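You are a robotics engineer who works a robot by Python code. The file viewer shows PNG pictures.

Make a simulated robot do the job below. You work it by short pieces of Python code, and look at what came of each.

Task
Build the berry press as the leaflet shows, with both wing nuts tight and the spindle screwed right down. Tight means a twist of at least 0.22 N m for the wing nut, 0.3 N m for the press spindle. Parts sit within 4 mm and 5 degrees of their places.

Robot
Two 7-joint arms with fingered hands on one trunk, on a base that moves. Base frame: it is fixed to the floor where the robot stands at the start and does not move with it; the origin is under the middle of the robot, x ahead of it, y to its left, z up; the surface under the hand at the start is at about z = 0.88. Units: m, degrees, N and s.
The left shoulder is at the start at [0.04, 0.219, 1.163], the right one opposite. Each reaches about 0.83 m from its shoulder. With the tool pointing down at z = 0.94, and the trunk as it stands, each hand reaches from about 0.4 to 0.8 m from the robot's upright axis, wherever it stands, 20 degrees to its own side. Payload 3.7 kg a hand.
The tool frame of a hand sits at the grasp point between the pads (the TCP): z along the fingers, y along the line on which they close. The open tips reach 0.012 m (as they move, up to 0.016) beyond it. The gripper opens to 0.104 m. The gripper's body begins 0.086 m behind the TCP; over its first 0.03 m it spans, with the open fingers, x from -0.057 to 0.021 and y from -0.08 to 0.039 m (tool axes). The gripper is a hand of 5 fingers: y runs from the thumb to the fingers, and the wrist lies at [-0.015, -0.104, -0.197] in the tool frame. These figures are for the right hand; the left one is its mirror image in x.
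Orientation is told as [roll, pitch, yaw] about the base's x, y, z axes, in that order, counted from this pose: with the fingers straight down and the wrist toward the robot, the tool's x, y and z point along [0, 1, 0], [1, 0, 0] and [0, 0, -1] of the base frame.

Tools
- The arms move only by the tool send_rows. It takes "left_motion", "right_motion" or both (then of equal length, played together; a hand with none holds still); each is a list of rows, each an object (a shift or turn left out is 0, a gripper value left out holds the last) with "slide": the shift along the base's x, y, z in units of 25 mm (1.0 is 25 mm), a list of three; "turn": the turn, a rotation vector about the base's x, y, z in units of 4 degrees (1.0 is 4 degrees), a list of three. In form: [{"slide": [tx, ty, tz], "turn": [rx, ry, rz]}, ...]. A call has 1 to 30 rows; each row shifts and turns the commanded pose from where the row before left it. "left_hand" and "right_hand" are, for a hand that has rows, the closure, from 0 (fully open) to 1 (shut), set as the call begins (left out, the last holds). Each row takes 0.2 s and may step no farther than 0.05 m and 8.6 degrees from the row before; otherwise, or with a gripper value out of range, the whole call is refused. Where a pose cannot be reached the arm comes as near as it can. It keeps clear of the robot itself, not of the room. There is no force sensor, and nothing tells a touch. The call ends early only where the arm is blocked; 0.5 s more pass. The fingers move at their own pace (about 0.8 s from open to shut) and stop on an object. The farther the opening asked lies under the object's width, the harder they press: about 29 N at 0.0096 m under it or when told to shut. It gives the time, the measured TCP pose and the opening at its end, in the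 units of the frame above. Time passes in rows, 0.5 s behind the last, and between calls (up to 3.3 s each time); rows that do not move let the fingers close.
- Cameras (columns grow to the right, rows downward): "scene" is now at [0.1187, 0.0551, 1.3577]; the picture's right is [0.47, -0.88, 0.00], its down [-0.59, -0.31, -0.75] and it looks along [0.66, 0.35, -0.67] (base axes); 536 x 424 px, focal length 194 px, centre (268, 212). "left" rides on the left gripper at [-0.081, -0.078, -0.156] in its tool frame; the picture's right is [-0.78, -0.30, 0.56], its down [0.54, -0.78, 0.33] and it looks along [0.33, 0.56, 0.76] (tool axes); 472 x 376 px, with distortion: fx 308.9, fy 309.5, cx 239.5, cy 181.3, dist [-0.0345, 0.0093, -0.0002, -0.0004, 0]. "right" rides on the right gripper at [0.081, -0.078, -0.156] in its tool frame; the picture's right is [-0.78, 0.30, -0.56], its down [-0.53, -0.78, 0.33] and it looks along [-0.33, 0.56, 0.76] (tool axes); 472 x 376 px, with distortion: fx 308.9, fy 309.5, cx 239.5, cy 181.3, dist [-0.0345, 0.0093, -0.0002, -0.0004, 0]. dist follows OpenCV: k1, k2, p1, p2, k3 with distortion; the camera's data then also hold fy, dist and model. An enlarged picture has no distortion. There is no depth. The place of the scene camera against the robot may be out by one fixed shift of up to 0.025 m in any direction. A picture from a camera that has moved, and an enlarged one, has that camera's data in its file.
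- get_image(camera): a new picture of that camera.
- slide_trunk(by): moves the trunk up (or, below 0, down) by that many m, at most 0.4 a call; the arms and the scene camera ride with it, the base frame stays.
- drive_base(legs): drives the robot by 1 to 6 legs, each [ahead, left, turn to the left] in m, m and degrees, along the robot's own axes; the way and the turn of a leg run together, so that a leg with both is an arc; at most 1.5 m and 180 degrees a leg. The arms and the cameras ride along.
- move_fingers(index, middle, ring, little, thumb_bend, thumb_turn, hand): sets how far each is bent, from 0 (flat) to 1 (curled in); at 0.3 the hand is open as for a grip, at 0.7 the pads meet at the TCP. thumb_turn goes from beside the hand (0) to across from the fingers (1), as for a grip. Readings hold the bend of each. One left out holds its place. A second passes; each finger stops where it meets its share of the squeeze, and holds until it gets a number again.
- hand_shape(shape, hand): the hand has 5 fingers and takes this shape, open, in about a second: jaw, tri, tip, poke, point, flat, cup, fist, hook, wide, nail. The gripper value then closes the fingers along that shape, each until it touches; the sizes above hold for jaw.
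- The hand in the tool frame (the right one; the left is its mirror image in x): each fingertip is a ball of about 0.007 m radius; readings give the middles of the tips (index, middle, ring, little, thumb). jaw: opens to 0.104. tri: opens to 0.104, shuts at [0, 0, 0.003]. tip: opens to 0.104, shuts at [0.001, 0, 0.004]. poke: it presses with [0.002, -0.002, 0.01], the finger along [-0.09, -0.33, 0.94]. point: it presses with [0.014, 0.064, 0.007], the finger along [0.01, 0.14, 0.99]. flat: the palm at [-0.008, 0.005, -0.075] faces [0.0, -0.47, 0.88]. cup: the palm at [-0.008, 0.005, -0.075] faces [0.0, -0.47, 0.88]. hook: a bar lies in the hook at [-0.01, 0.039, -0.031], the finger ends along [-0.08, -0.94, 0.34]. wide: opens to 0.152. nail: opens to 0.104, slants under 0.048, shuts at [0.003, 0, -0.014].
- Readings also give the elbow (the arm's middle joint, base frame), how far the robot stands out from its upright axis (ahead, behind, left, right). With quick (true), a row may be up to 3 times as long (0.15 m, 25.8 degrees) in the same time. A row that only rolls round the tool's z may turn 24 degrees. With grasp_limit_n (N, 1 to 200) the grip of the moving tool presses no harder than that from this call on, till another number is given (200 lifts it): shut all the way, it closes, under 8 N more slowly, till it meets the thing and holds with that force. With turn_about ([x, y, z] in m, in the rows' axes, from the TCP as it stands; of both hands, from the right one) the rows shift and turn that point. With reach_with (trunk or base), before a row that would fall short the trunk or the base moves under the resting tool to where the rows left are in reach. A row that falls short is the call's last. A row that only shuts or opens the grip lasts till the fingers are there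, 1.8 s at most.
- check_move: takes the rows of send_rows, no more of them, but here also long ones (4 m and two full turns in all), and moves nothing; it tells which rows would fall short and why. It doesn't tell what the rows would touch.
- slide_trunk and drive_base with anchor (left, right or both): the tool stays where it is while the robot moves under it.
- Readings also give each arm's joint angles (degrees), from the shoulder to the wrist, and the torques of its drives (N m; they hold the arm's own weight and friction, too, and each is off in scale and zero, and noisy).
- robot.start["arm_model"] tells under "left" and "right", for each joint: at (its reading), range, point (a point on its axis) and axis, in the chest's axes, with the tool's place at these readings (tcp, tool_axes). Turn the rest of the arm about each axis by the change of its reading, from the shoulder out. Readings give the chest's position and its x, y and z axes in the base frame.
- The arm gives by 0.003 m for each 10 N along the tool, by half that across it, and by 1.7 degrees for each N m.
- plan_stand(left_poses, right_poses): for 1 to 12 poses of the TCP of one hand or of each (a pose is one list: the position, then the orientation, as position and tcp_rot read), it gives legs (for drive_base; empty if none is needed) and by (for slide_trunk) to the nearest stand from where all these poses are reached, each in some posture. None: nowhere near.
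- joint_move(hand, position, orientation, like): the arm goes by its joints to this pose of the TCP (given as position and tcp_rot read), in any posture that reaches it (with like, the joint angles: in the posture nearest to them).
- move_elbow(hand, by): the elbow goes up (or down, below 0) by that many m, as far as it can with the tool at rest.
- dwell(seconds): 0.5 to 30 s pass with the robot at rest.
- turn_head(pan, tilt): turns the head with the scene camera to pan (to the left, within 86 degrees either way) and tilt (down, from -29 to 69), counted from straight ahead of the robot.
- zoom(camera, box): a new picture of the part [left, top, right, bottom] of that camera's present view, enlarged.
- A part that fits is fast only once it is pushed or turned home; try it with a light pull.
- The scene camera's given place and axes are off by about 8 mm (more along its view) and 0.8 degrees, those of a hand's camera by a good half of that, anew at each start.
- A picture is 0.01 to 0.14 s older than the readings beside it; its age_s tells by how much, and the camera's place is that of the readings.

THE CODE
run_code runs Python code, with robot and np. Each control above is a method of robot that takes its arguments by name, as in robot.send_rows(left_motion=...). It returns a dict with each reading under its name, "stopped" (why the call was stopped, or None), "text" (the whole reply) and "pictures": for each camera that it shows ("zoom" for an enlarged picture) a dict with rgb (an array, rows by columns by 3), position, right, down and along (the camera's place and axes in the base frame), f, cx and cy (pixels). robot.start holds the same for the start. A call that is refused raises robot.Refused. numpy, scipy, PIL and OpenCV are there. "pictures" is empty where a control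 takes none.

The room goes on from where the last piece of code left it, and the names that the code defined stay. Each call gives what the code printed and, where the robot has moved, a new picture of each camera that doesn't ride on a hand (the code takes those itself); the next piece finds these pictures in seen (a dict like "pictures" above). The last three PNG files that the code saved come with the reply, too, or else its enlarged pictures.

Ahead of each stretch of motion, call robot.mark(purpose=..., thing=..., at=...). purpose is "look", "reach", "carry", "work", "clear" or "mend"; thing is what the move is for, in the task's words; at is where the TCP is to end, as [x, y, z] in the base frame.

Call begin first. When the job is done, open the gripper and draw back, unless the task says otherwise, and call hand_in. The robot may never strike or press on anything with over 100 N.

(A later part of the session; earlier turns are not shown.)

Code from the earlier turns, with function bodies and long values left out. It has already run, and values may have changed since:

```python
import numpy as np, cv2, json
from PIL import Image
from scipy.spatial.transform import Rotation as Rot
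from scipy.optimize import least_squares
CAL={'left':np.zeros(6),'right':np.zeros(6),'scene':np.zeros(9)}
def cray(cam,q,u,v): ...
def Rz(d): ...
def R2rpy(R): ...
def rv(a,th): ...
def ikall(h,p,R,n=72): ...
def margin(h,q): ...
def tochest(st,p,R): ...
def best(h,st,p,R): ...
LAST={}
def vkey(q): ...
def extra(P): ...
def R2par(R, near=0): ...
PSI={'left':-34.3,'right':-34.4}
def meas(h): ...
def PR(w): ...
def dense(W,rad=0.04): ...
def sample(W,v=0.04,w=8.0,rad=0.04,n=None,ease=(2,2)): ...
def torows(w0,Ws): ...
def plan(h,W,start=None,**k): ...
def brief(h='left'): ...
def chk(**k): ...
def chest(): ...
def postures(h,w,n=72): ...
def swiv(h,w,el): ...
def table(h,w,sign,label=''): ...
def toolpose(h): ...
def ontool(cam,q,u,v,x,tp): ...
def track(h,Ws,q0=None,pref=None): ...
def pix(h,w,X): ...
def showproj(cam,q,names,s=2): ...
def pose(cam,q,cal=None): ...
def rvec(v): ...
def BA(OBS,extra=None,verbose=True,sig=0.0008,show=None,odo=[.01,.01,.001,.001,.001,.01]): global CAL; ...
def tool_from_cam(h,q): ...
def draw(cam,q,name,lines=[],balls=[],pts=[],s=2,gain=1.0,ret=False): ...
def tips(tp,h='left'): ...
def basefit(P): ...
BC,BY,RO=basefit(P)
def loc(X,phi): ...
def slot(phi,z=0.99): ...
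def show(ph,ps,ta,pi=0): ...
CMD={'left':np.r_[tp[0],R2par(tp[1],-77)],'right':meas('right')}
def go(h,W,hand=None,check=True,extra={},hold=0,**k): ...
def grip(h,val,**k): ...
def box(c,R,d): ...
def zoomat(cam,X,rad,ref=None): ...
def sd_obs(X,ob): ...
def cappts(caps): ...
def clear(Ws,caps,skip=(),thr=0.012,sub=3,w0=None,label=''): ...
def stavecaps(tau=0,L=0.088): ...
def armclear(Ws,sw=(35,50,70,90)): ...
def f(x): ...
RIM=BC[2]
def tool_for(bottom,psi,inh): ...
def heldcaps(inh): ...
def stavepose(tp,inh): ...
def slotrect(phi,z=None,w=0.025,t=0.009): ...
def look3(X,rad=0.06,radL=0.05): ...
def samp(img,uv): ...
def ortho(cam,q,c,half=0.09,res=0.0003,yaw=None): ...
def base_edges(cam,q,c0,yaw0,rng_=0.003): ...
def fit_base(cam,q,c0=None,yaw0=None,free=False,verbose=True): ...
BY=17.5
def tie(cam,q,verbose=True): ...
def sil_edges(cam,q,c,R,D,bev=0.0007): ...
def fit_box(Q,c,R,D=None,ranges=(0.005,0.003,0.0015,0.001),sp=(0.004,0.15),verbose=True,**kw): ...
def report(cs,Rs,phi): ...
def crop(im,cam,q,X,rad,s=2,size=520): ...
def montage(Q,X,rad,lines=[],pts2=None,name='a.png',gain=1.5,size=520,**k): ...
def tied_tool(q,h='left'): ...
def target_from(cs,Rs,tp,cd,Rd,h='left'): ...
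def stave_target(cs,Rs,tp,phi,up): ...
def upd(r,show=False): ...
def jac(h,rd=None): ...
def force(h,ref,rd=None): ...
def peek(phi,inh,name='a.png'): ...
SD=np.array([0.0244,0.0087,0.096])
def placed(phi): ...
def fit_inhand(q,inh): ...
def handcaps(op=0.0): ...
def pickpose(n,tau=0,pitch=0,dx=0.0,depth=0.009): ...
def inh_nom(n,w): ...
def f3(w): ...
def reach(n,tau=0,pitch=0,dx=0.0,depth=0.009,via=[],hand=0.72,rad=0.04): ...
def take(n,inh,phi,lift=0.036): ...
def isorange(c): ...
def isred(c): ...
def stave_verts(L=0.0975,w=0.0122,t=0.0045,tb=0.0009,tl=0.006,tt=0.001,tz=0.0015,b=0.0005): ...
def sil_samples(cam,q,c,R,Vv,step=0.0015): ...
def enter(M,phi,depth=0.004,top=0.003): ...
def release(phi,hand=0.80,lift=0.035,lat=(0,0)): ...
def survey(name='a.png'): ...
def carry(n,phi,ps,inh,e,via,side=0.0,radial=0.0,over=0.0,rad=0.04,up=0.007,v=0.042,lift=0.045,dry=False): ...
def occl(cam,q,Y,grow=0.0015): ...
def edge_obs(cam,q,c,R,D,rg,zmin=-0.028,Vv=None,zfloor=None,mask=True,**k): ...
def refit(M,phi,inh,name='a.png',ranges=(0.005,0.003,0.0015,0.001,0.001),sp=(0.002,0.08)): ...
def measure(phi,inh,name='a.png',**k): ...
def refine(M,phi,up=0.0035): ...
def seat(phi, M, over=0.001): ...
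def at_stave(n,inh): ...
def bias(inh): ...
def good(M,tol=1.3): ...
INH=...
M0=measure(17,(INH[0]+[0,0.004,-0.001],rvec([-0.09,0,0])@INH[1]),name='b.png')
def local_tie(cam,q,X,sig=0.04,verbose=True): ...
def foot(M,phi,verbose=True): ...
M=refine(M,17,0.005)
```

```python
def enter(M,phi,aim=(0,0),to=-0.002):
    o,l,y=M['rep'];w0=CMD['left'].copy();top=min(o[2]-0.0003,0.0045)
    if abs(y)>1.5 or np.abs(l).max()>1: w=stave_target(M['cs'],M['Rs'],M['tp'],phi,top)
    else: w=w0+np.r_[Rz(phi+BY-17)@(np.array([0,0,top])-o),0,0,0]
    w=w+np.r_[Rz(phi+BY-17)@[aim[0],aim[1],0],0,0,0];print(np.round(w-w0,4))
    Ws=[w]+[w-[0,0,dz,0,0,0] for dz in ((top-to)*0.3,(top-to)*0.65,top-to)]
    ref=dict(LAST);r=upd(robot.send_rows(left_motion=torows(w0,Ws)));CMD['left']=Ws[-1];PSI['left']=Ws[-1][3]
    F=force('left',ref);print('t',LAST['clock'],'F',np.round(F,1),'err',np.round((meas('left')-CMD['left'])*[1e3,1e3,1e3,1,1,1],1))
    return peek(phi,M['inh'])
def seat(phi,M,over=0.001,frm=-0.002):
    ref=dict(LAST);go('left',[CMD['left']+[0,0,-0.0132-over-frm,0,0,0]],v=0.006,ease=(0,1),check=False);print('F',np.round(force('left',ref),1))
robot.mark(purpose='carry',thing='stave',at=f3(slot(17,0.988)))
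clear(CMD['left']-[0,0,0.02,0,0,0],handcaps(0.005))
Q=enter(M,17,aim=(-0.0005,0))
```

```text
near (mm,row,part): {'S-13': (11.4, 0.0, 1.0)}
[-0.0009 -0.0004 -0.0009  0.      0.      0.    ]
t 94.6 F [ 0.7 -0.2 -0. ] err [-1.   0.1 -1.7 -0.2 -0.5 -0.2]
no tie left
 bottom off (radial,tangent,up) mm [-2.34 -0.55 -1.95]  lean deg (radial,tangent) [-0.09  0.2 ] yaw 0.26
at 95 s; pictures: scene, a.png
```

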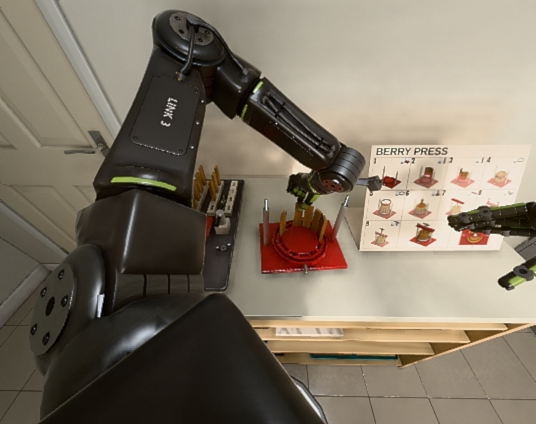

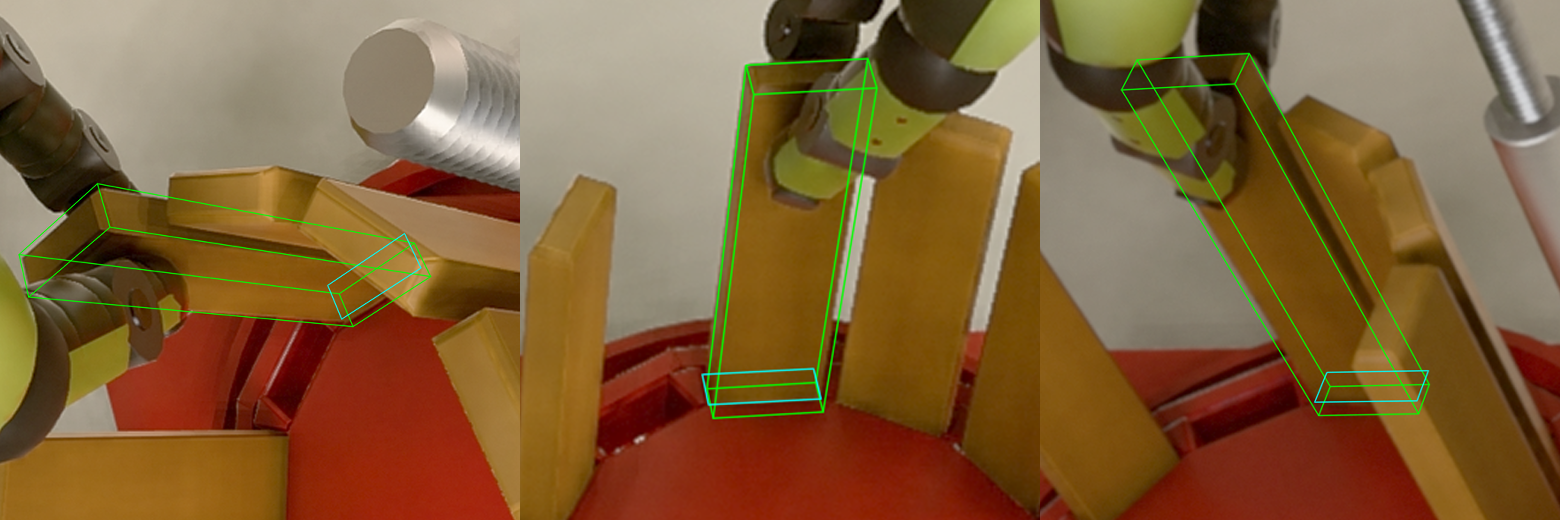

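```python
seat(17,M);release(17,0.78)
w0=CMD['left'].copy()
INH,e=reach('B1',0,via=[w0+[0,0,0.05,0,0,0],np.r_[0.70,0.3,1.07,-45,-5,0]],rad=[0.02,0.08,0.03]);Q=survey()
print(swiv('left',meas('left'),np.array(LAST['left_elbow'])))
for ps in (-133,47):
    try: carry('B1',47,ps,bias(INH),e,[[0.715,0.33,1.03,-77+(ps+77)*0.35,0,0],[0.67,0.20,1.025,ps,0,0]],radial=0.003,rad=[0.06,0.025],dry=True,up=0.010)
    except AssertionError as ex: print(ps,ex)
```

```text
left 3 rows t 95.7 at [  0.6476   0.1353   0.9842  18.1673 -14.3849   2.6842] err mm/deg [-0.6 -1.1 -0.7 -0.2 -0.4 -0.1] open 0.0068 
   q [-53.7, 137.1, 38.0, 118.6, 72.0, -86.7, 117.5] el [0.543, 0.3177, 1.33] tq [10.41, 4.14, 4.0, -1.41, -0.37, -0.16, 0.11]
F [-0.2 -0.2 -2.4]
t 97.0 open 0.0227 tips [[-0.0001, 0.0189, 0.0041], [0.0097, -0.0046, -0.0495], [0.0251, -0.0061, -0.0567], [0.0367, -0.0081, -0.0646], [0.0, -0.0194, 0.0037]] err [-1.2 -1.5 -1.  -0.2 -0.4 -0.2]
reach near (mm,row,part): {'S17': (5.4, 0.0, 2.0)}
own near (mm,row,part): {}
left 17 rows t 101.6 at [  0.7202   0.4521   0.9761 -77.1014  -0.4     -0.2   ] err mm/deg [-0.7 -1.  -0.7 -0.1 -0.4 -0.2] open 0.0285 
   q [-13.9, 69.9, 43.2, 65.4, 96.0, -97.1, -74.2] el [0.4241, 0.5154, 1.1077] tq [3.86, 15.78, 5.1, 3.04, 0.75, 0.25, 0.06]
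 fit {'l2': (28, 0.02), 'l3': (15, 0.02)} mad 0.03
 stave top minus wanted (u,v,z) mm [ 1.7 -0.9 -1.3]
 base scene [-0.1   0.25] 17.57 n 27 mad 0.18 sd [0.18 0.16] 
 base right [-0.04 -0.68] 17.51 n 26 mad 0.24 sd [0.2  0.24] 
56.84731806561864
hand near (mm,row,part): {'S77': (10.5, 13.7, 2.0)}
stave near (mm,row,part): {'S77': (6.5, 11.0, 0.0), 'S17': (7.1, 11.0, 2.0)}
14
hand near (mm,row,part): {'S77': (12.0, 22.0, 12.0), 'S17': (11.2, 22.0, 12.0)}
stave near (mm,row,part): {'S77': (6.5, 19.0, 2.0), 'S17': (7.1, 19.0, 0.0)}
22
at 102 s; pictures: scene, b.png, a.png
```

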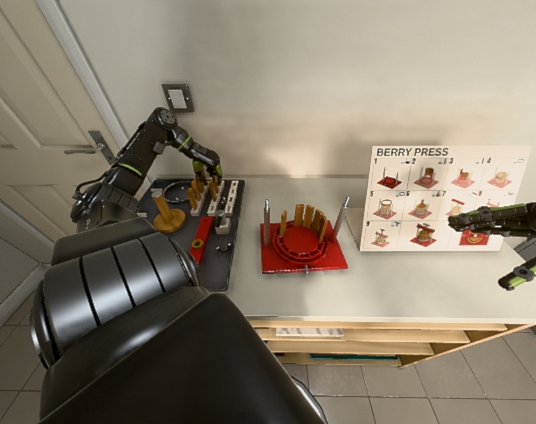

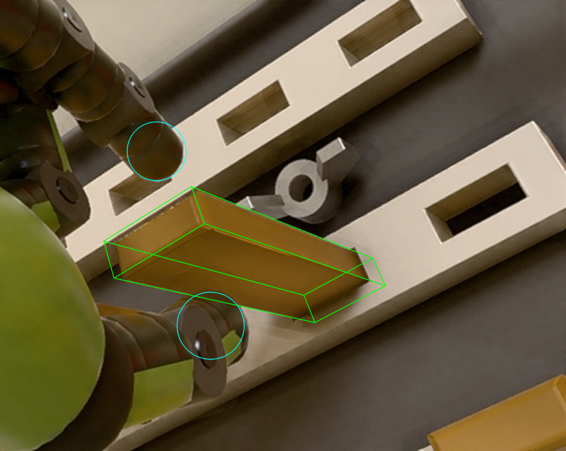

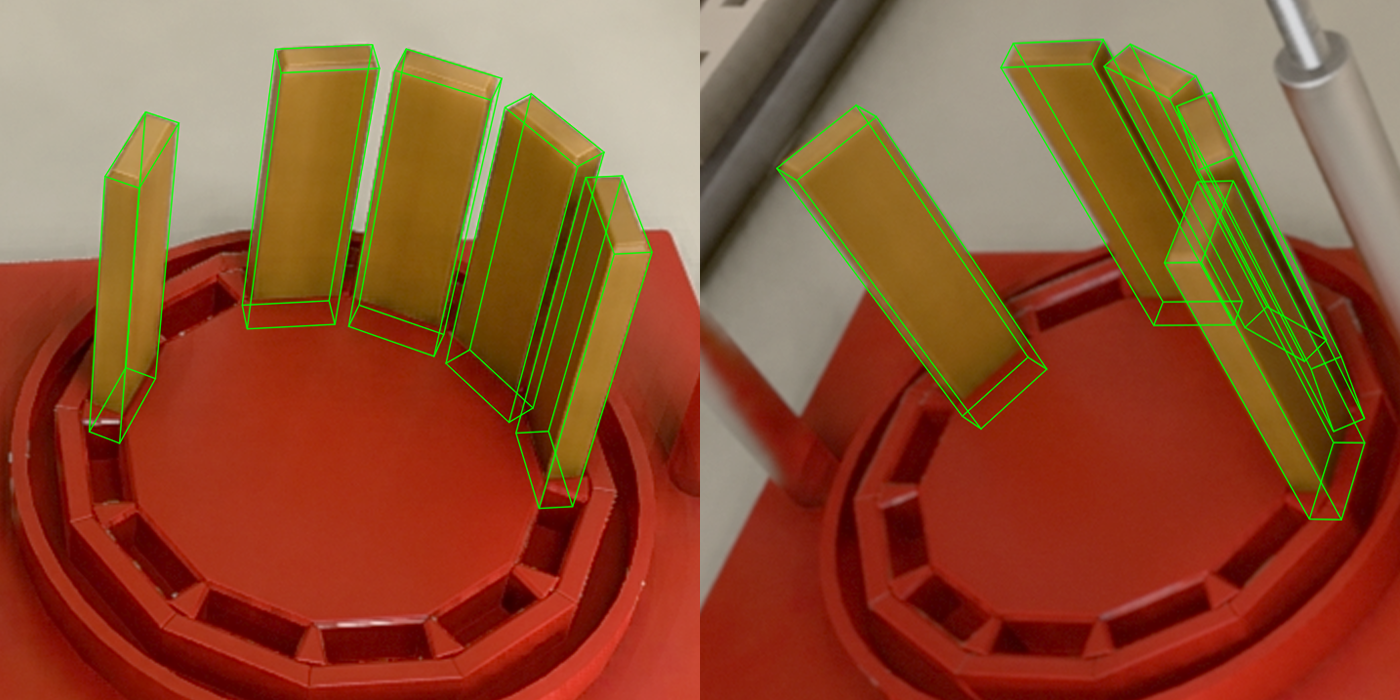

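```python
M=carry('B1',47,-133,bias(INH),e*0.5,[[0.715,0.33,1.03,-97,0,0],[0.67,0.205,1.025,-133,0,0]],radial=0.006,rad=[0.06,0.025],up=0.010)
```

```text
hand near (mm,row,part): {'S77': (10.4, 14.0, 2.0)}
stave near (mm,row,part): {'S77': (8.0, 11.0, 0.0)}
t 103.3 open 0.0056 tips [[-0.0017, 0.0081, 0.0043], [0.009, -0.0046, -0.0514], [0.0247, -0.0065, -0.0589], [0.0346, -0.0086, -0.0657], [0.0, -0.0113, 0.0032]] err [-0.6 -0.9 -0.8 -0.1 -0.4 -0.2]
14 rows t 106.6 err [-1.3 -1.5 -1.2 -0.3 -0.2 -0.2] [-42.3, 116.4, 26.2, 91.6, 149.7, -71.3, -97.2] [0.5131, 0.4274, 1.3016] [-0.0017, 0.0081, 0.0043] [-0.0004, -0.0109, 0.0018]
 base left [-2.67 -1.65] 17.4 n 19 mad 0.26 sd [0.16 0.19] 
 base scene [-0.01  0.16] 17.56 n 27 mad 0.15 sd [0.19 0.17] 
 base right [-0.08 -0.89] 17.46 n 22 mad 0.23 sd [0.22 0.25] 
 fit {'l0': (14, 0.16), 'l1': (2, 0.43), 'l2': (106, 0.05), 'l3': (7, 0.11), 'l4': (3, -0.01), 'r0': (14, -0.09), 'r1': (3, 0.49), 'r2': (53, -0.37), 's0': (11, -0.04), 's2': (46, -0.04)} mad 0.16
 bottom off (radial,tangent,up) mm [ 4.18  1.6  11.68]  lean deg (radial,tangent) [-1.49 -0.74] yaw 1.24
 in hand [-1.4 -2.8 38.5] [ 2.6 -1.  -0.5] top z 1.0260
at 107 s; pictures: scene, a.png
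```

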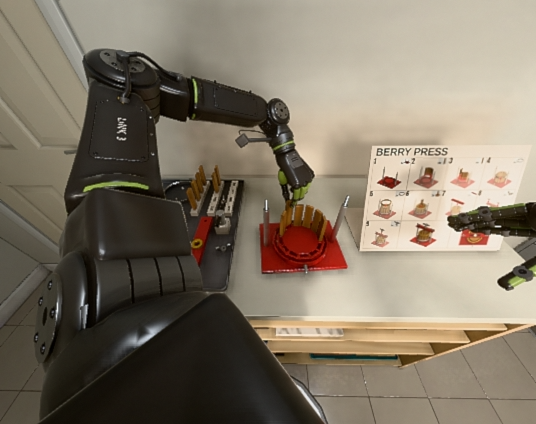

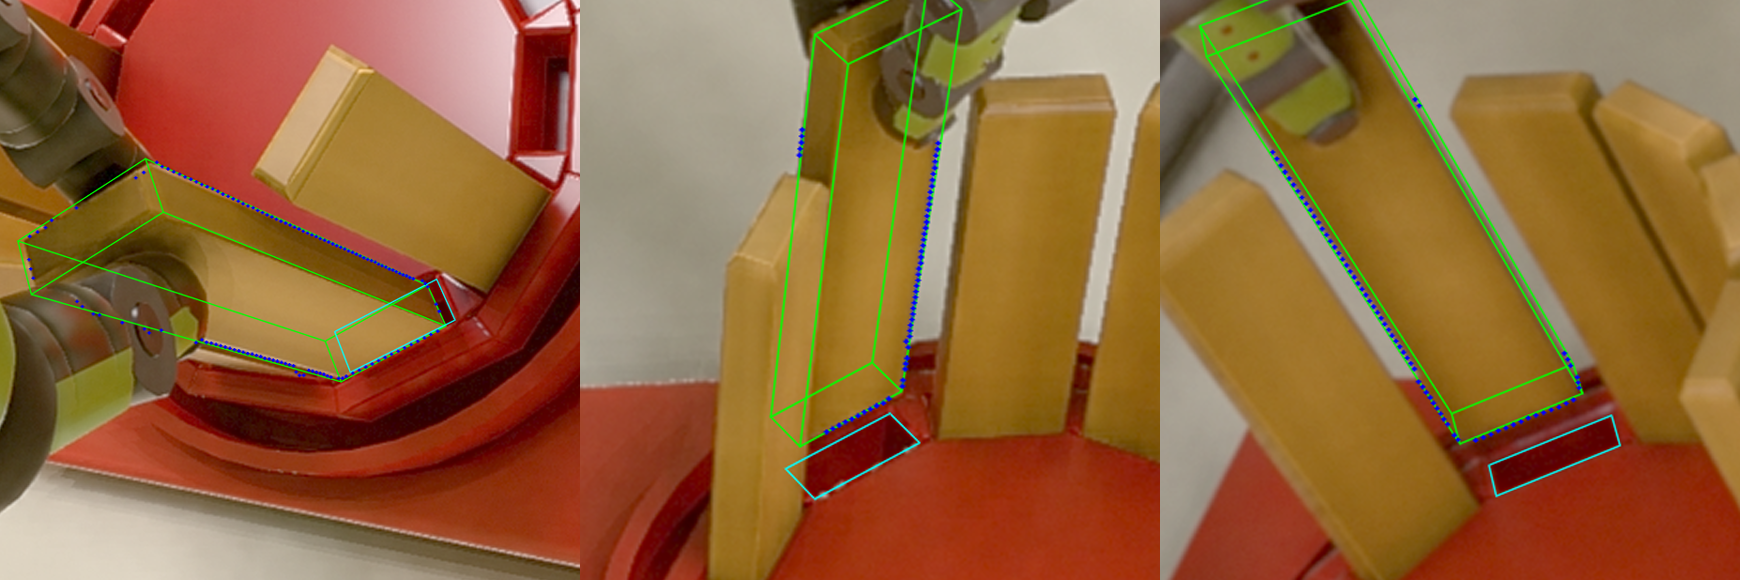

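```python
def steady(Ma,Mb): return np.degrees(Rot.from_matrix(Ma['inh'][1].T@Mb['inh'][1]).magnitude())
Ma=M;M=refine(M,47,0.005);print('change',steady(Ma,M))
if good(M,1.8): Image.open('a.png').save('b.png');Q=enter(M,47)
```

```text
[-0.001  -0.0017 -0.0066 -1.2373 -0.7084  1.5062]
left 2 rows t 107.5 at [   0.6337    0.1616    1.0103 -132.5389   -1.3987    2.5007] err mm/deg [-1.8 -0.  -0.2  0.1 -0.7 -0.2] open 0.0045 
   q [-44.0, 115.5, 27.0, 91.3, 150.6, -70.9, -99.8] el [0.5121, 0.4319, 1.2956] tq [9.57, 8.87, 5.98, -1.59, 0.88, -0.12, 0.03]
 base left [-3.61 -0.89] 17.15 n 21 mad 0.19 sd [0.17 0.24] 
 base scene [-0.08  0.3 ] 17.53 n 29 mad 0.24 sd [0.18 0.19] 
 base right [-0.1  -0.53] 17.43 n 21 mad 0.19 sd [0.21 0.24] 
 fit {'l0': (14, 0.08), 'l1': (3, 0.25), 'l2': (109, 0.06), 'l3': (8, 0.22), 'l4': (3, 0.46), 'r0': (14, -0.1), 'r1': (2, 0.25), 'r2': (51, -0.04), 's0': (14, 0.09), 's2': (40, 0.04)} mad 0.13
 bottom off (radial,tangent,up) mm [ 0.87 -0.27  4.38]  lean deg (radial,tangent) [-0.11 -0.01] yaw -0.43
 in hand [-0.9 -2.1 40.4] [ 2.7 -1.2  0.2] top z 1.0187
change 0.7733457383532275
[-0.0008 -0.0005 -0.0003  0.      0.      0.    ]
t 108.6 F [ 0.2 -0.7 -1. ] err [-1.5 -0.2 -0.3  0.  -0.4 -0.2]
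no tie right
 bottom off (radial,tangent,up) mm [ 0.59  0.07 -1.53]  lean deg (radial,tangent) [-0.1  -0.03] yaw -0.40
at 109 s; pictures: scene, b.png, a.png
```

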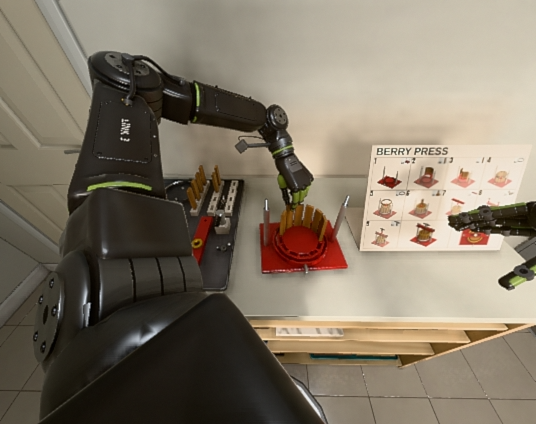

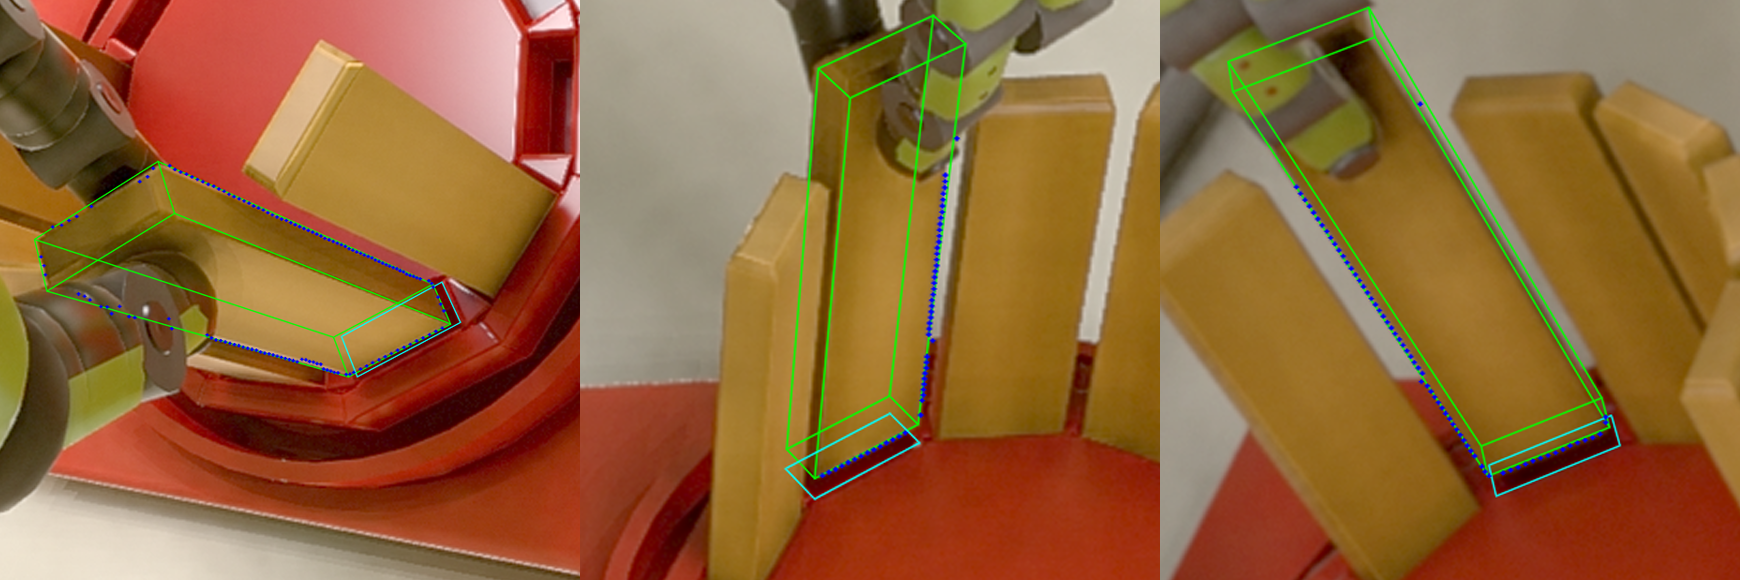

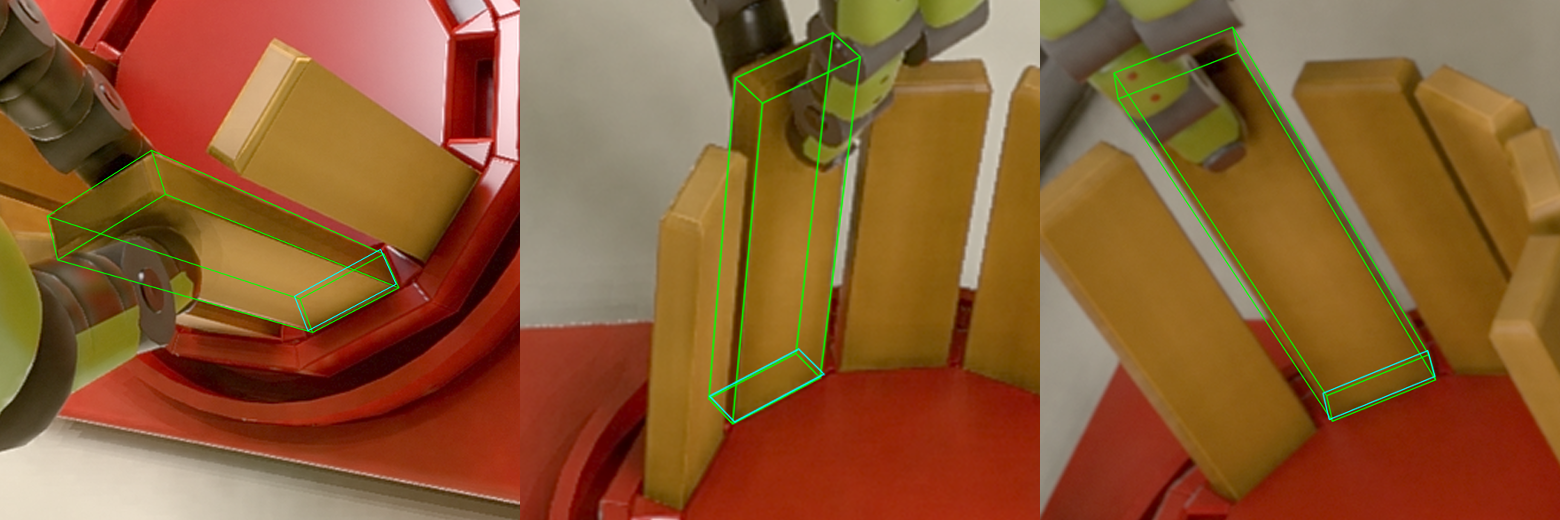

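```python
seat(47,M);release(47,0.78)
for ta,pi,dx in ((22,0,0.004),(26,0,0.004),(26,0,0.006),(30,0,0.005)):
    w=pickpose('A0',ta,pi,dx,0.008);inh=inh_nom('A0',w);print(ta,pi,dx)
    clear(w,handcaps(0.011),thr=0.012,skip=['A0']);table('left',w,-1)
    w1=tool_for(slot(107,RIM-0.013),-72.5,inh);clear(w1,handcaps(0.005),thr=0.012)
    rows,Ws=plan('left',[CMD['left']+[0,0,0.05,0,0,0],w+[0,0,0.05,0,0,0],w],start=CMD['left']);print(chk(left_motion=rows).split('\n')[0])
```

```text
left 3 rows t 109.5 at [   0.6326    0.1611    0.9906 -132.552    -1.099     2.5005] err mm/deg [-2.1 -0.1 -1.3  0.  -0.4 -0.2] open 0.0045 
   q [-45.8, 116.4, 25.5, 91.3, 151.7, -68.6, -102.1] el [0.516, 0.4255, 1.2925] tq [9.88, 8.15, 5.53, -1.18, 0.68, -0.21, 0.03]
F [-0.3  1.4  0.4]
t 110.8 open 0.0256 tips [[-0.0005, 0.0186, 0.004], [0.0082, -0.0037, -0.0501], [0.0258, -0.0071, -0.0587], [0.0369, -0.0086, -0.0634], [0.0005, -0.0195, 0.0035]] err [-1.9  0.  -1.5  0.  -0.4 -0.2]
22 0 0.004
 near (mm,row,part): {'A1': (9.5, 0.0, 9.0)}
                 .   .   .   .   .   3   7  10   .   .   .   .   . |   .   .   .   .   .   .   .   .  12   .   .   .   8
 near (mm,row,part): {'postL': (4.6, 0.0, 11.0), 'rodL': (8.6, 0.0, 11.0), 'S77': (9.0, 0.0, 2.0), 'S47': (8.7, 0.0, 6.0)}
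every row is in reach
26 0 0.004
 near (mm,row,part): {'A1': (5.6, 0.0, 9.0)}
                 .   .   .   .   .   .   1   3   5   .   .   .   . |   .   .   .   .   .   .   .   .   .   .   .   .   .
 near (mm,row,part): {'postL': (5.6, 0.0, 11.0), 'rodL': (9.6, 0.0, 11.0), 'S77': (7.8, 0.0, 7.0), 'S47': (5.7, 0.0, 6.0)}
every row is in reach
26 0 0.006
 near (mm,row,part): {'A1': (5.9, 0.0, 9.0)}
                 .   .   .   .   .   .   0   2   3   1   .   .   . |   .   .   .   .   .   .   .   .   .   .   .   .   .
 near (mm,row,part): {'postL': (6.8, 0.0, 11.0), 'rodL': (10.8, 0.0, 11.0), 'S77': (7.5, 0.0, 2.0), 'S47': (5.7, 0.0, 6.0)}
every row is in reach
30 0 0.005
 near (mm,row,part): {'A1': (2.2, 0.0, 9.0)}
 none
 near (mm,row,part): {'postL': (6.9, 0.0, 11.0), 'rodL': (10.9, 0.0, 11.0), 'S77': (6.3, 0.0, 4.0), 'S47': (2.5, 0.0, 6.0)}
left hand would fall short: row 12 (row 12: joint 1, 5 at its end (1 is at the shoulder); short by 0.013 m and 1.0 degrees; no clear posture reaches the last pose from here; it does with the base 0.071 m ahead and 0.071 to the left; it does with the tool turned by [23.0, -17.0, -10.0] degrees about the base axes; with reach_with the robot looks for a place from which the rows are in reach)
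at 111 s; pictures: scene
```

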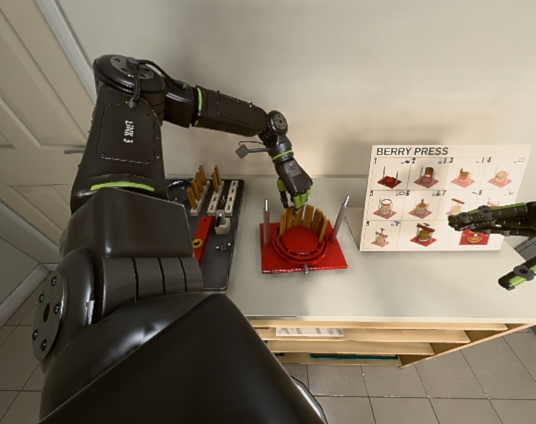

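```python
w0=CMD['left'].copy()
INH,e=reach('A0',22,0,0.005,0.008,via=[w0+[0,0,0.05,0,0,0],np.r_[0.66,0.36,1.06,-92,13,0]],rad=[0.02,0.08,0.03]);Q=survey()
```

```text
reach near (mm,row,part): {'S47': (9.2, 0.0, 2.0)}
own near (mm,row,part): {}
left 13 rows t 114.0 at [  0.6653   0.5003   0.9762 -77.0818  21.4997  -0.3224] err mm/deg [-1.3 -1.7 -1.1 -0.1 -0.5 -0.3] open 0.0303 
   q [-13.9, 85.9, 11.6, 39.2, 125.9, -106.1, -83.4] el [0.4498, 0.5154, 1.1816] tq [4.33, 17.3, 4.04, 0.07, 0.82, -0.14, -0.04]
 fit {'l2': (64, -0.0)} mad 0.21
 stave top minus wanted (u,v,z) mm [ 1.1 -4.2 -0.3]
 base scene [-0.15  0.11] 17.5 n 26 mad 0.16 sd [0.19 0.19] 
 base right [-0.25 -1.02] 17.47 n 24 mad 0.23 sd [0.2  0.26]
at 114 s; pictures: scene, b.png, a.png
```

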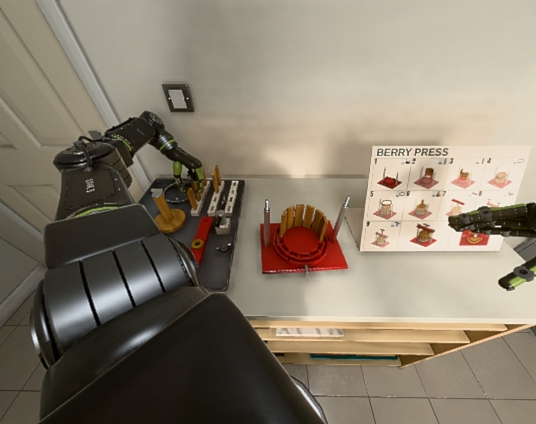

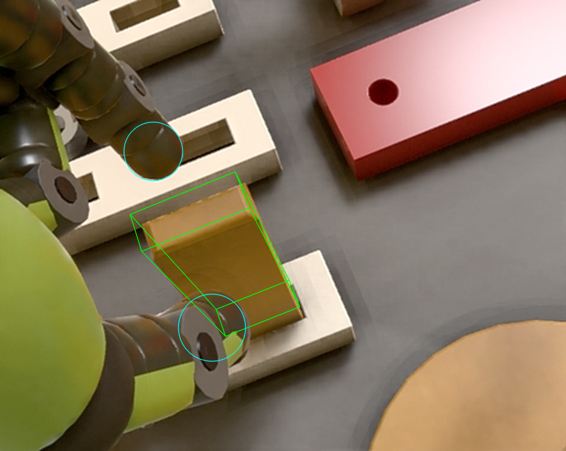

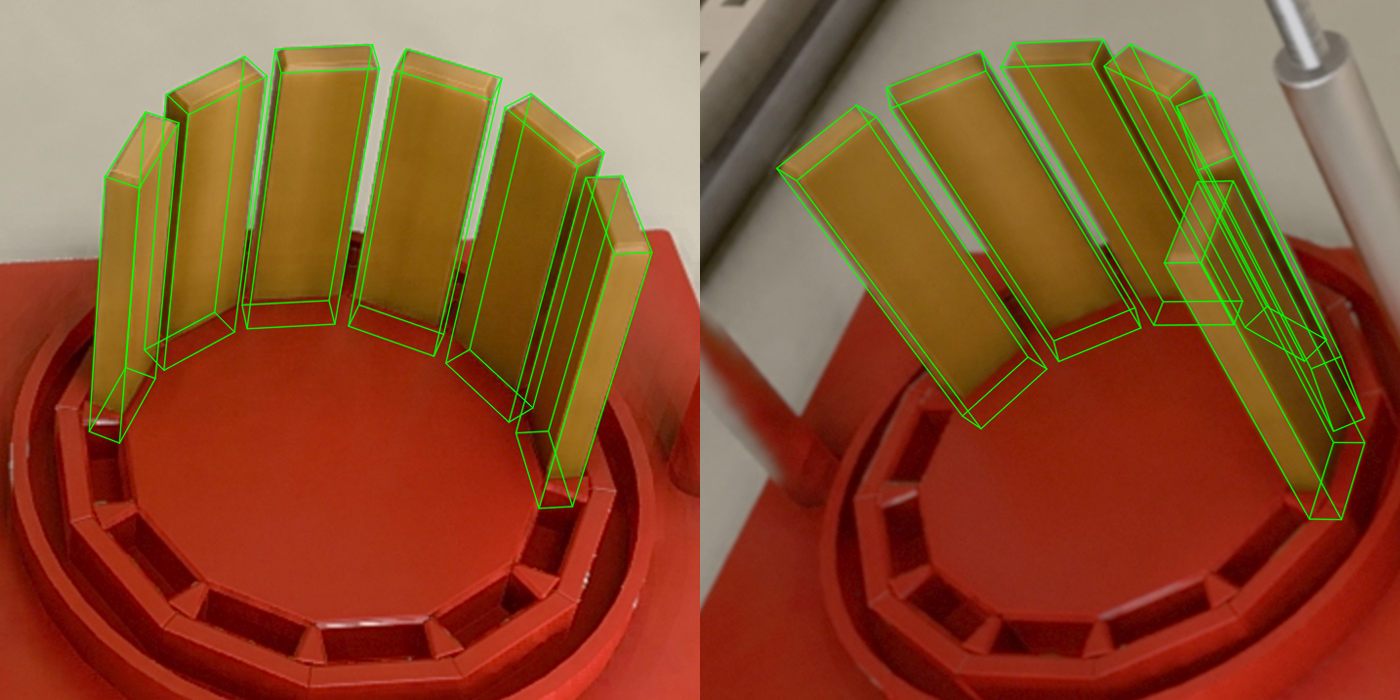

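```python
M=carry('A0',107,-73,bias(INH),np.zeros(3),[[0.655,0.38,1.065,-76,22,0],[0.625,0.225,1.118,-73,22,0]],radial=-0.004,side=0.003,over=0.098,rad=[0.05,0.04,0.015],up=0.012)
```

```text
hand near (mm,row,part): {'postL': (8.2, 17.0, 11.0), 'rodL': (11.3, 15.7, 11.0), 'A1': (10.0, 0.0, 9.0)}
stave near (mm,row,part): {'S77': (7.4, 10.7, 2.0)}
t 116.7 open 0.0058 tips [[-0.0013, 0.0084, 0.0035], [0.008, -0.0034, -0.0581], [0.025, -0.0054, -0.0641], [0.0358, -0.0075, -0.0701], [0.0002, -0.0109, 0.0016]] err [-1.9 -0.7 -1.3 -0.1 -0.5 -0.3]
17 rows t 121.1 err [-1.2 -1.3 -1.1 -0.4 -0.4 -0. ] [-24.8, 83.3, 28.5, 113.0, 116.2, -65.0, -15.5] [0.4435, 0.5208, 1.1691] [-0.0022, 0.0071, 0.0044] [-0.0007, -0.0123, 0.002]
 base left [-0.51  0.97] 17.52 n 22 mad 0.14 sd [0.15 0.16] 
 base scene [0.01 0.24] 17.44 n 27 mad 0.25 sd [0.18 0.19] 
 base right [-0.04 -0.96] 17.27 n 22 mad 0.19 sd [0.2  0.28] 
 fit {'l0': (14, 0.07), 'l1': (5, 0.04), 'l2': (87, -0.07), 'l3': (6, 0.05), 'l4': (5, -0.3), 'r0': (14, -0.03), 'r1': (3, -0.24), 'r2': (67, 0.13), 's0': (15, 0.1), 's1': (3, -0.2), 's2': (89, 0.08)} mad 0.13
 bottom off (radial,tangent,up) mm [-8.68  3.95 12.64]  lean deg (radial,tangent) [ 1.18 -0.22] yaw -2.26
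 in hand [ 7.6 -2.2 38.5] [ 0.1 21.2  3.4] top z 1.0270
at 121 s; pictures: scene, a.png
```

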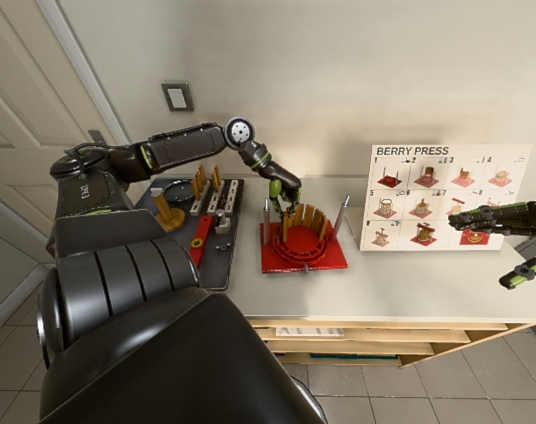

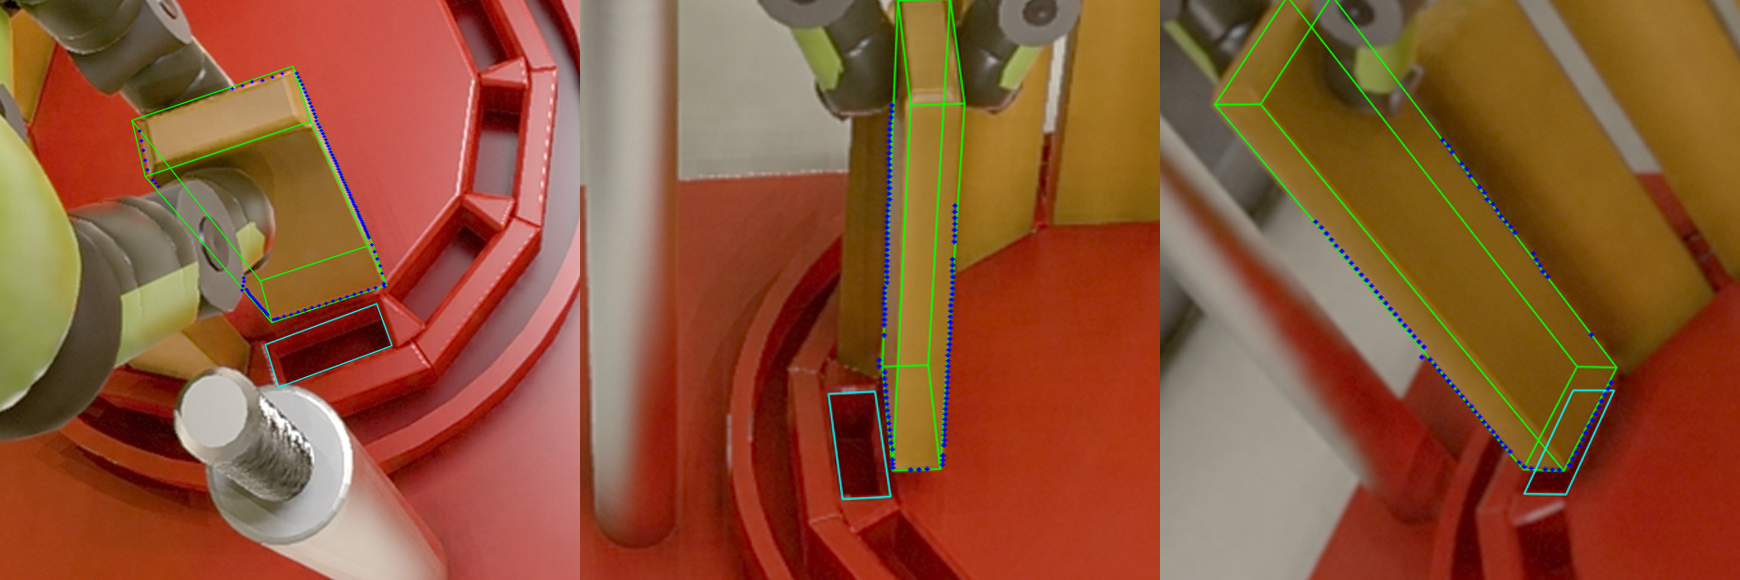

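```python
o=clear(tool_for(slot(107,RIM-0.013),-72.5,M['inh']),handcaps(0.005));assert all(v[0]>2 for v in o.values())
Ma=M;M=refine(M,107,0.005);print('change',steady(Ma,M))
if good(M,1.8): Image.open('a.png').save('b.png');Q=enter(M,107)
```

```text
near (mm,row,part): {'postL': (3.3, 0.0, 11.0), 'rodL': (7.3, 0.0, 11.0), 'S77': (7.7, 0.0, 2.0), 'S47': (8.3, 0.0, 6.0)}
[ 0.0014  0.008  -0.0076  2.7326 -0.2536 -1.2609]
left 3 rows t 122.0 at [  0.5851   0.1754   1.0116 -68.8051  21.2991  -0.5367] err mm/deg [-1.6 -0.6  0.5 -0.3 -0.5  0. ] open 0.0066 
   q [-25.5, 80.5, 30.3, 113.7, 112.4, -66.9, -12.7] el [0.437, 0.5225, 1.1535] tq [5.18, 10.79, 6.16, 0.64, 0.58, 0.55, 0.03]
 base left [-2.34  0.69] 17.73 n 20 mad 0.25 sd [0.21 0.21] 
 base scene [-0.09  0.4 ] 17.63 n 25 mad 0.14 sd [0.19 0.21] 
 base right [-0.16 -0.8 ] 17.5 n 22 mad 0.17 sd [0.2  0.26] 
 fit {'l0': (6, -0.34), 'l1': (5, 0.1), 'l2': (74, 0.05), 'l3': (5, -0.01), 'l4': (5, -0.24), 'r0': (14, 0.06), 'r1': (3, -0.4), 'r2': (67, -0.0), 's0': (14, 0.35), 's1': (3, -0.36), 's2': (56, 0.03)} mad 0.10
 bottom off (radial,tangent,up) mm [ 1.18 -0.77  5.8 ]  lean deg (radial,tangent) [-0.94  0.4 ] yaw 1.69
 in hand [ 7.5 -2.8 37.8] [ 0.8 21.7  1.6] top z 1.0201
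change 1.936955859350074
[-0.0002 -0.     -0.0013 -2.0566  0.4647  0.9875]
t 123.0 F [-0.1  0.1  0.5] err [-3.2 -1.2 -0.1  0.1 -0.4 -0.3]
 bottom off (radial,tangent,up) mm [ 0.77  0.24 -0.99]  lean deg (radial,tangent) [-0.12 -0.14] yaw 0.38
at 123 s; pictures: scene, b.png, a.png
```

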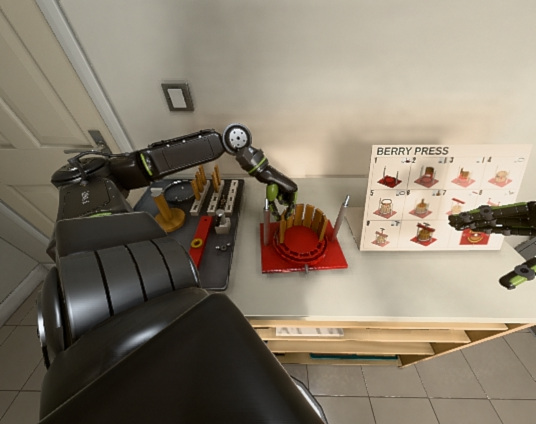

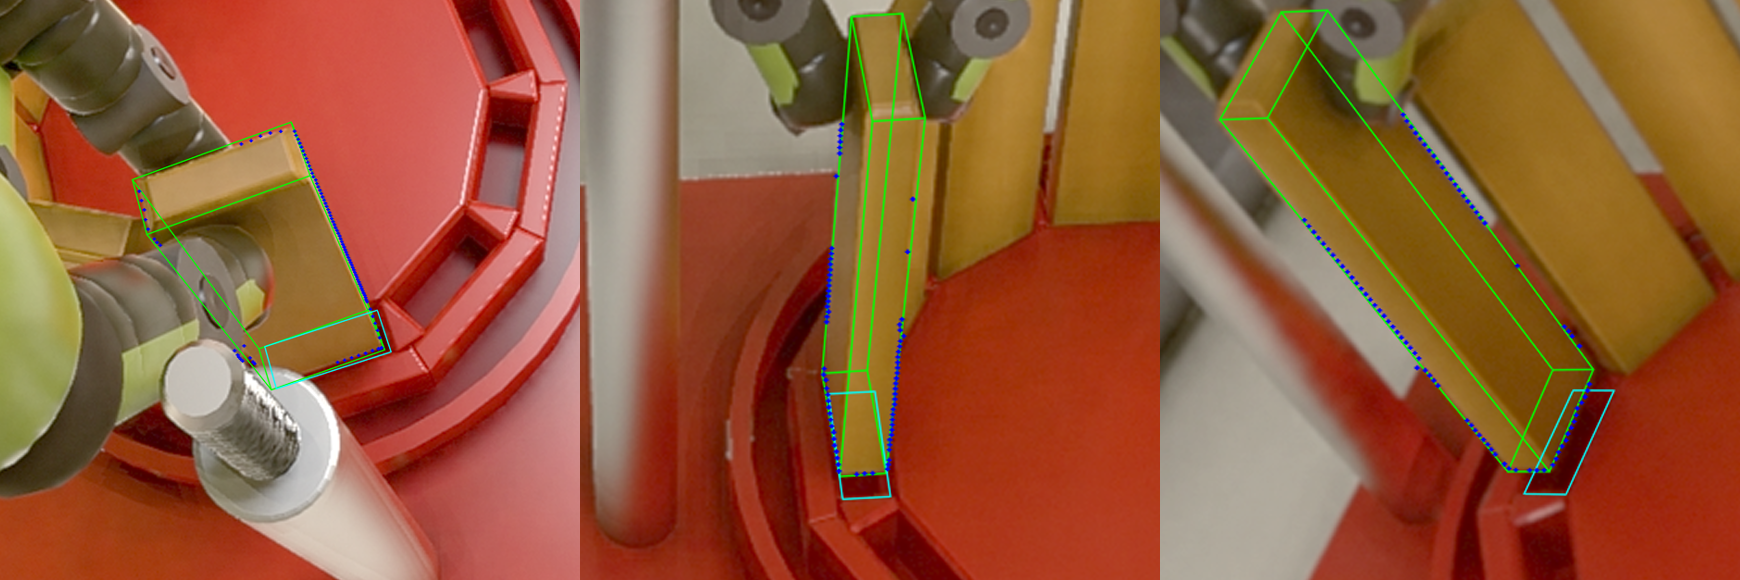

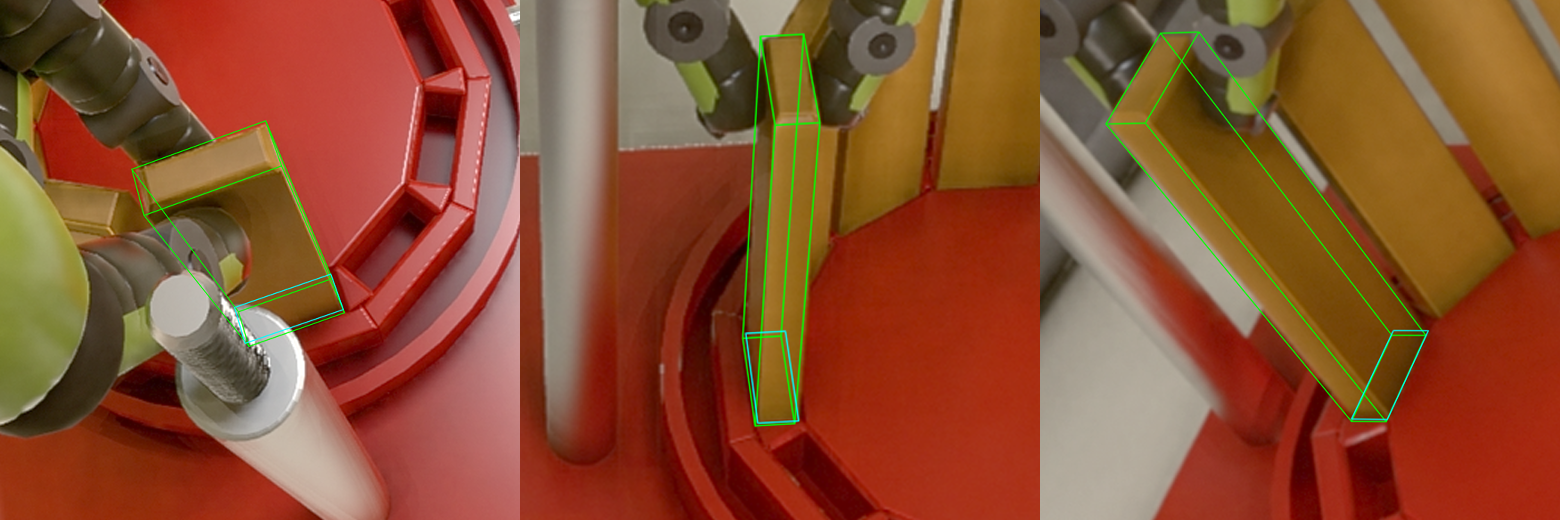

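```python
seat(107,M);release(107,0.83)
print(' '*14,' '.join('%3d'%a for a in range(0,181,15)))
def trial(n,ta,phi,ps,dx=0):
    w=pickpose(n,ta,0,dx,0.009);inh=bias(inh_nom(n,w));w1=tool_for(slot(phi,RIM-0.013),ps+0.5,inh)
    table('left',w1,-1,f'{phi} {ps} {ta}');clear(w1,handcaps(0.007),thr=0.014,label='      ')
for a in [('A1',0,137,-43),('A1',8,137,-43),('A1',0,137,-223),('A1',-10,137,-223),('A2',-12,167,-193),('A2',0,167,-193),('A3',-22,197,-163),('B3',-14,227,-133),('A3',-22,257,-103),('B3',-14,257,-103),('A3',-28,257,-103)]: trial(*a)
```

```text
left 3 rows t 124.0 at [  0.5853   0.175    0.9901 -70.44    21.8      0.1077] err mm/deg [-1.2 -0.9 -1.   0.1 -0.4 -0.3] open 0.0066 
   q [-25.7, 80.4, 26.5, 112.3, 113.5, -64.3, -17.2] el [0.4332, 0.5212, 1.1538] tq [5.07, 11.06, 5.16, 0.84, 0.35, 0.35, -0.05]
F [-0.2 -0.1 -2.7]
t 125.5 open 0.0173 tips [[-0.0008, 0.0159, 0.0044], [0.0083, -0.004, -0.0498], [0.0255, -0.0064, -0.0569], [0.0357, -0.0076, -0.0628], [0.0006, -0.0167, 0.0033]] err [-2.  -0.4 -0.6  0.1 -0.4 -0.3]
                 0  15  30  45  60  75  90 105 120 135 150 165 180
137 -43 0 none
       near (mm,row,part): {'postL': (12.6, 0.0, 9.0), 'rodL': (10.3, 0.0, 14.0), 'S107': (13.8, 0.0, 2.0)}
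137 -43 8        .   .   3   3   3   3   .   .   .   .   .   .   . |   .   .   .   .   .   3   3   3   3   3   3   .   .
       near (mm,row,part): {'postL': (11.0, 0.0, 9.0), 'rodL': (2.5, 0.0, 14.0), 'S107': (13.7, 0.0, 4.0)}
137 -223 0       .   .   .   .   .   .   .   9  11   .   .   .   . |   .   .   .   .   .   .   .   .   9   6   .   .   .
       near (mm,row,part): {'S107': (11.3, 0.0, 12.0)}
137 -223 -10     .   .   .   .   .   .   0  10   8   .   .   .   . |   .   .   .   .   .   .   .   .  10   6   .   .   .
       near (mm,row,part): {'rodL': (9.1, 0.0, 13.0), 'S107': (11.5, 0.0, 12.0)}
167 -193 -12     .   .   .   .   .   7  17  25   2   .   .   .   . |   .   .   .   .   .   .   .   0  15   8   .   .   .
       near (mm,row,part): {}
167 -193 0       .   .   .   .   .   1  11  21   8   .   .   .   . |   .   .   .   .   .   .   .   .  10   8   .   .   .
       near (mm,row,part): {}
197 -163 -22     .   .   .   8  20  30  30  14   .   .   .   .   . |   .   .   .   .   .   .   .  12  11   .   .   .   .
       near (mm,row,part): {}
227 -133 -14     .   .   5  18  26  26  26  13   .   .   .   .   . |   .   .   .   .   .   .   .  13  18   .   2   .   .
       near (mm,row,part): {}
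257 -103 -22     .   5  14  14  14  14  14   8   .   .   .   .   . |   .   .   .   .   .   .   .  14  14  14   4   .   .
       near (mm,row,part): {'postR': (13.7, 0.0, 8.0), 'S-73': (10.0, 0.0, 12.0)}
257 -103 -14     .   1  14  20  20  20  20  12   .   .   .   .   . |   .   .   .   .   .   .   .  16  20  16   3   .   .
       near (mm,row,part): {'postR': (5.5, 0.0, 8.0), 'rodR': (9.5, 0.0, 8.0), 'S-73': (10.0, 0.0, 12.0)}
257 -103 -28     .   9  10  10  10  10  10   6   .   .   .   .   . |   .   .   .   .   .   .   .  10  10  10   4   .   .
       near (mm,row,part): {'S-73': (10.0, 0.0, 12.0)}
at 126 s; pictures: scene
```

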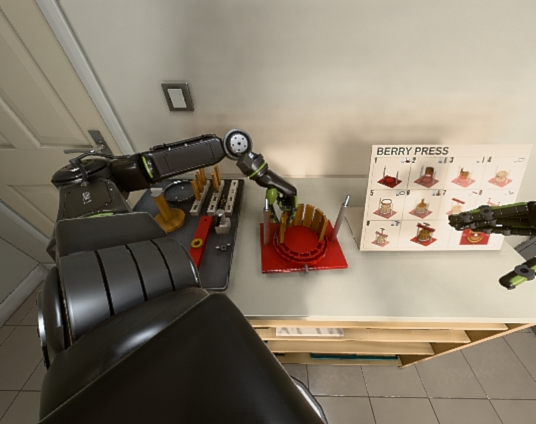

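```python
w0=CMD['left'].copy()
INH,e=reach('A1',0,via=[w0+[0.002,-0.001,0.035,0,0,0],np.r_[0.645,0.205,1.06,-72,16,0],np.r_[0.69,0.40,1.06,-76,5,0]],rad=[0.015,0.04,0.08,0.03]);Q=survey()
try: carry('A1',137,-223,bias(INH),e*0.5,[[0.69,0.40,1.06,-105,0,0],[0.63,0.22,1.112,-190,0,0]],radial=0.003,side=0.003,over=0.094,rad=[0.05,0.04,0.015],up=0.011,dry=True)
except AssertionError as ex: print(ex)
```

```text
reach near (mm,row,part): {'postL': (-1.0, 0.0, 11.0), 'rodL': (3.0, 0.0, 11.0), 'S77': (8.2, 0.0, 4.0), 'S47': (7.1, 0.0, 6.0), 'S107': (8.8, 0.0, 2.0)}
own near (mm,row,part): {}
Traceback (most recent call last):
  File "code95", line 2, in <module>
    INH,e=reach('A1',0,via=[w0+[0.002,-0.001,0.035,0,0,0],np.r_[0.645,0.205,1.06,-72,16,0],np.r_[0.69,0.40,1.06,-76,5,0]],rad=[0.015,0.04,0.08,0.03]);Q=survey()
          ~~~~~^^^^^^^^^^^^^^^^^^^^^^^^^^^^^^^^^^^^^^^^^^^^^^^^^^^^^^^^^^^^^^^^^^^^^^^^^^^^^^^^^^^^^^^^^^^^^^^^^^^^^^^^^^^^^^^^^^^^^^^^^^^^^^^^^^^^^^
  File "code62", line 8, in reach
    assert all(v[0]>3 for v in list(o.values())+list(o2.values()))
           ~~~^^^^^^^^^^^^^^^^^^^^^^^^^^^^^^^^^^^^^^^^^^^^^^^^^^^^
AssertionError
at 126 s; pictures: none, as the robot has not moved
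```

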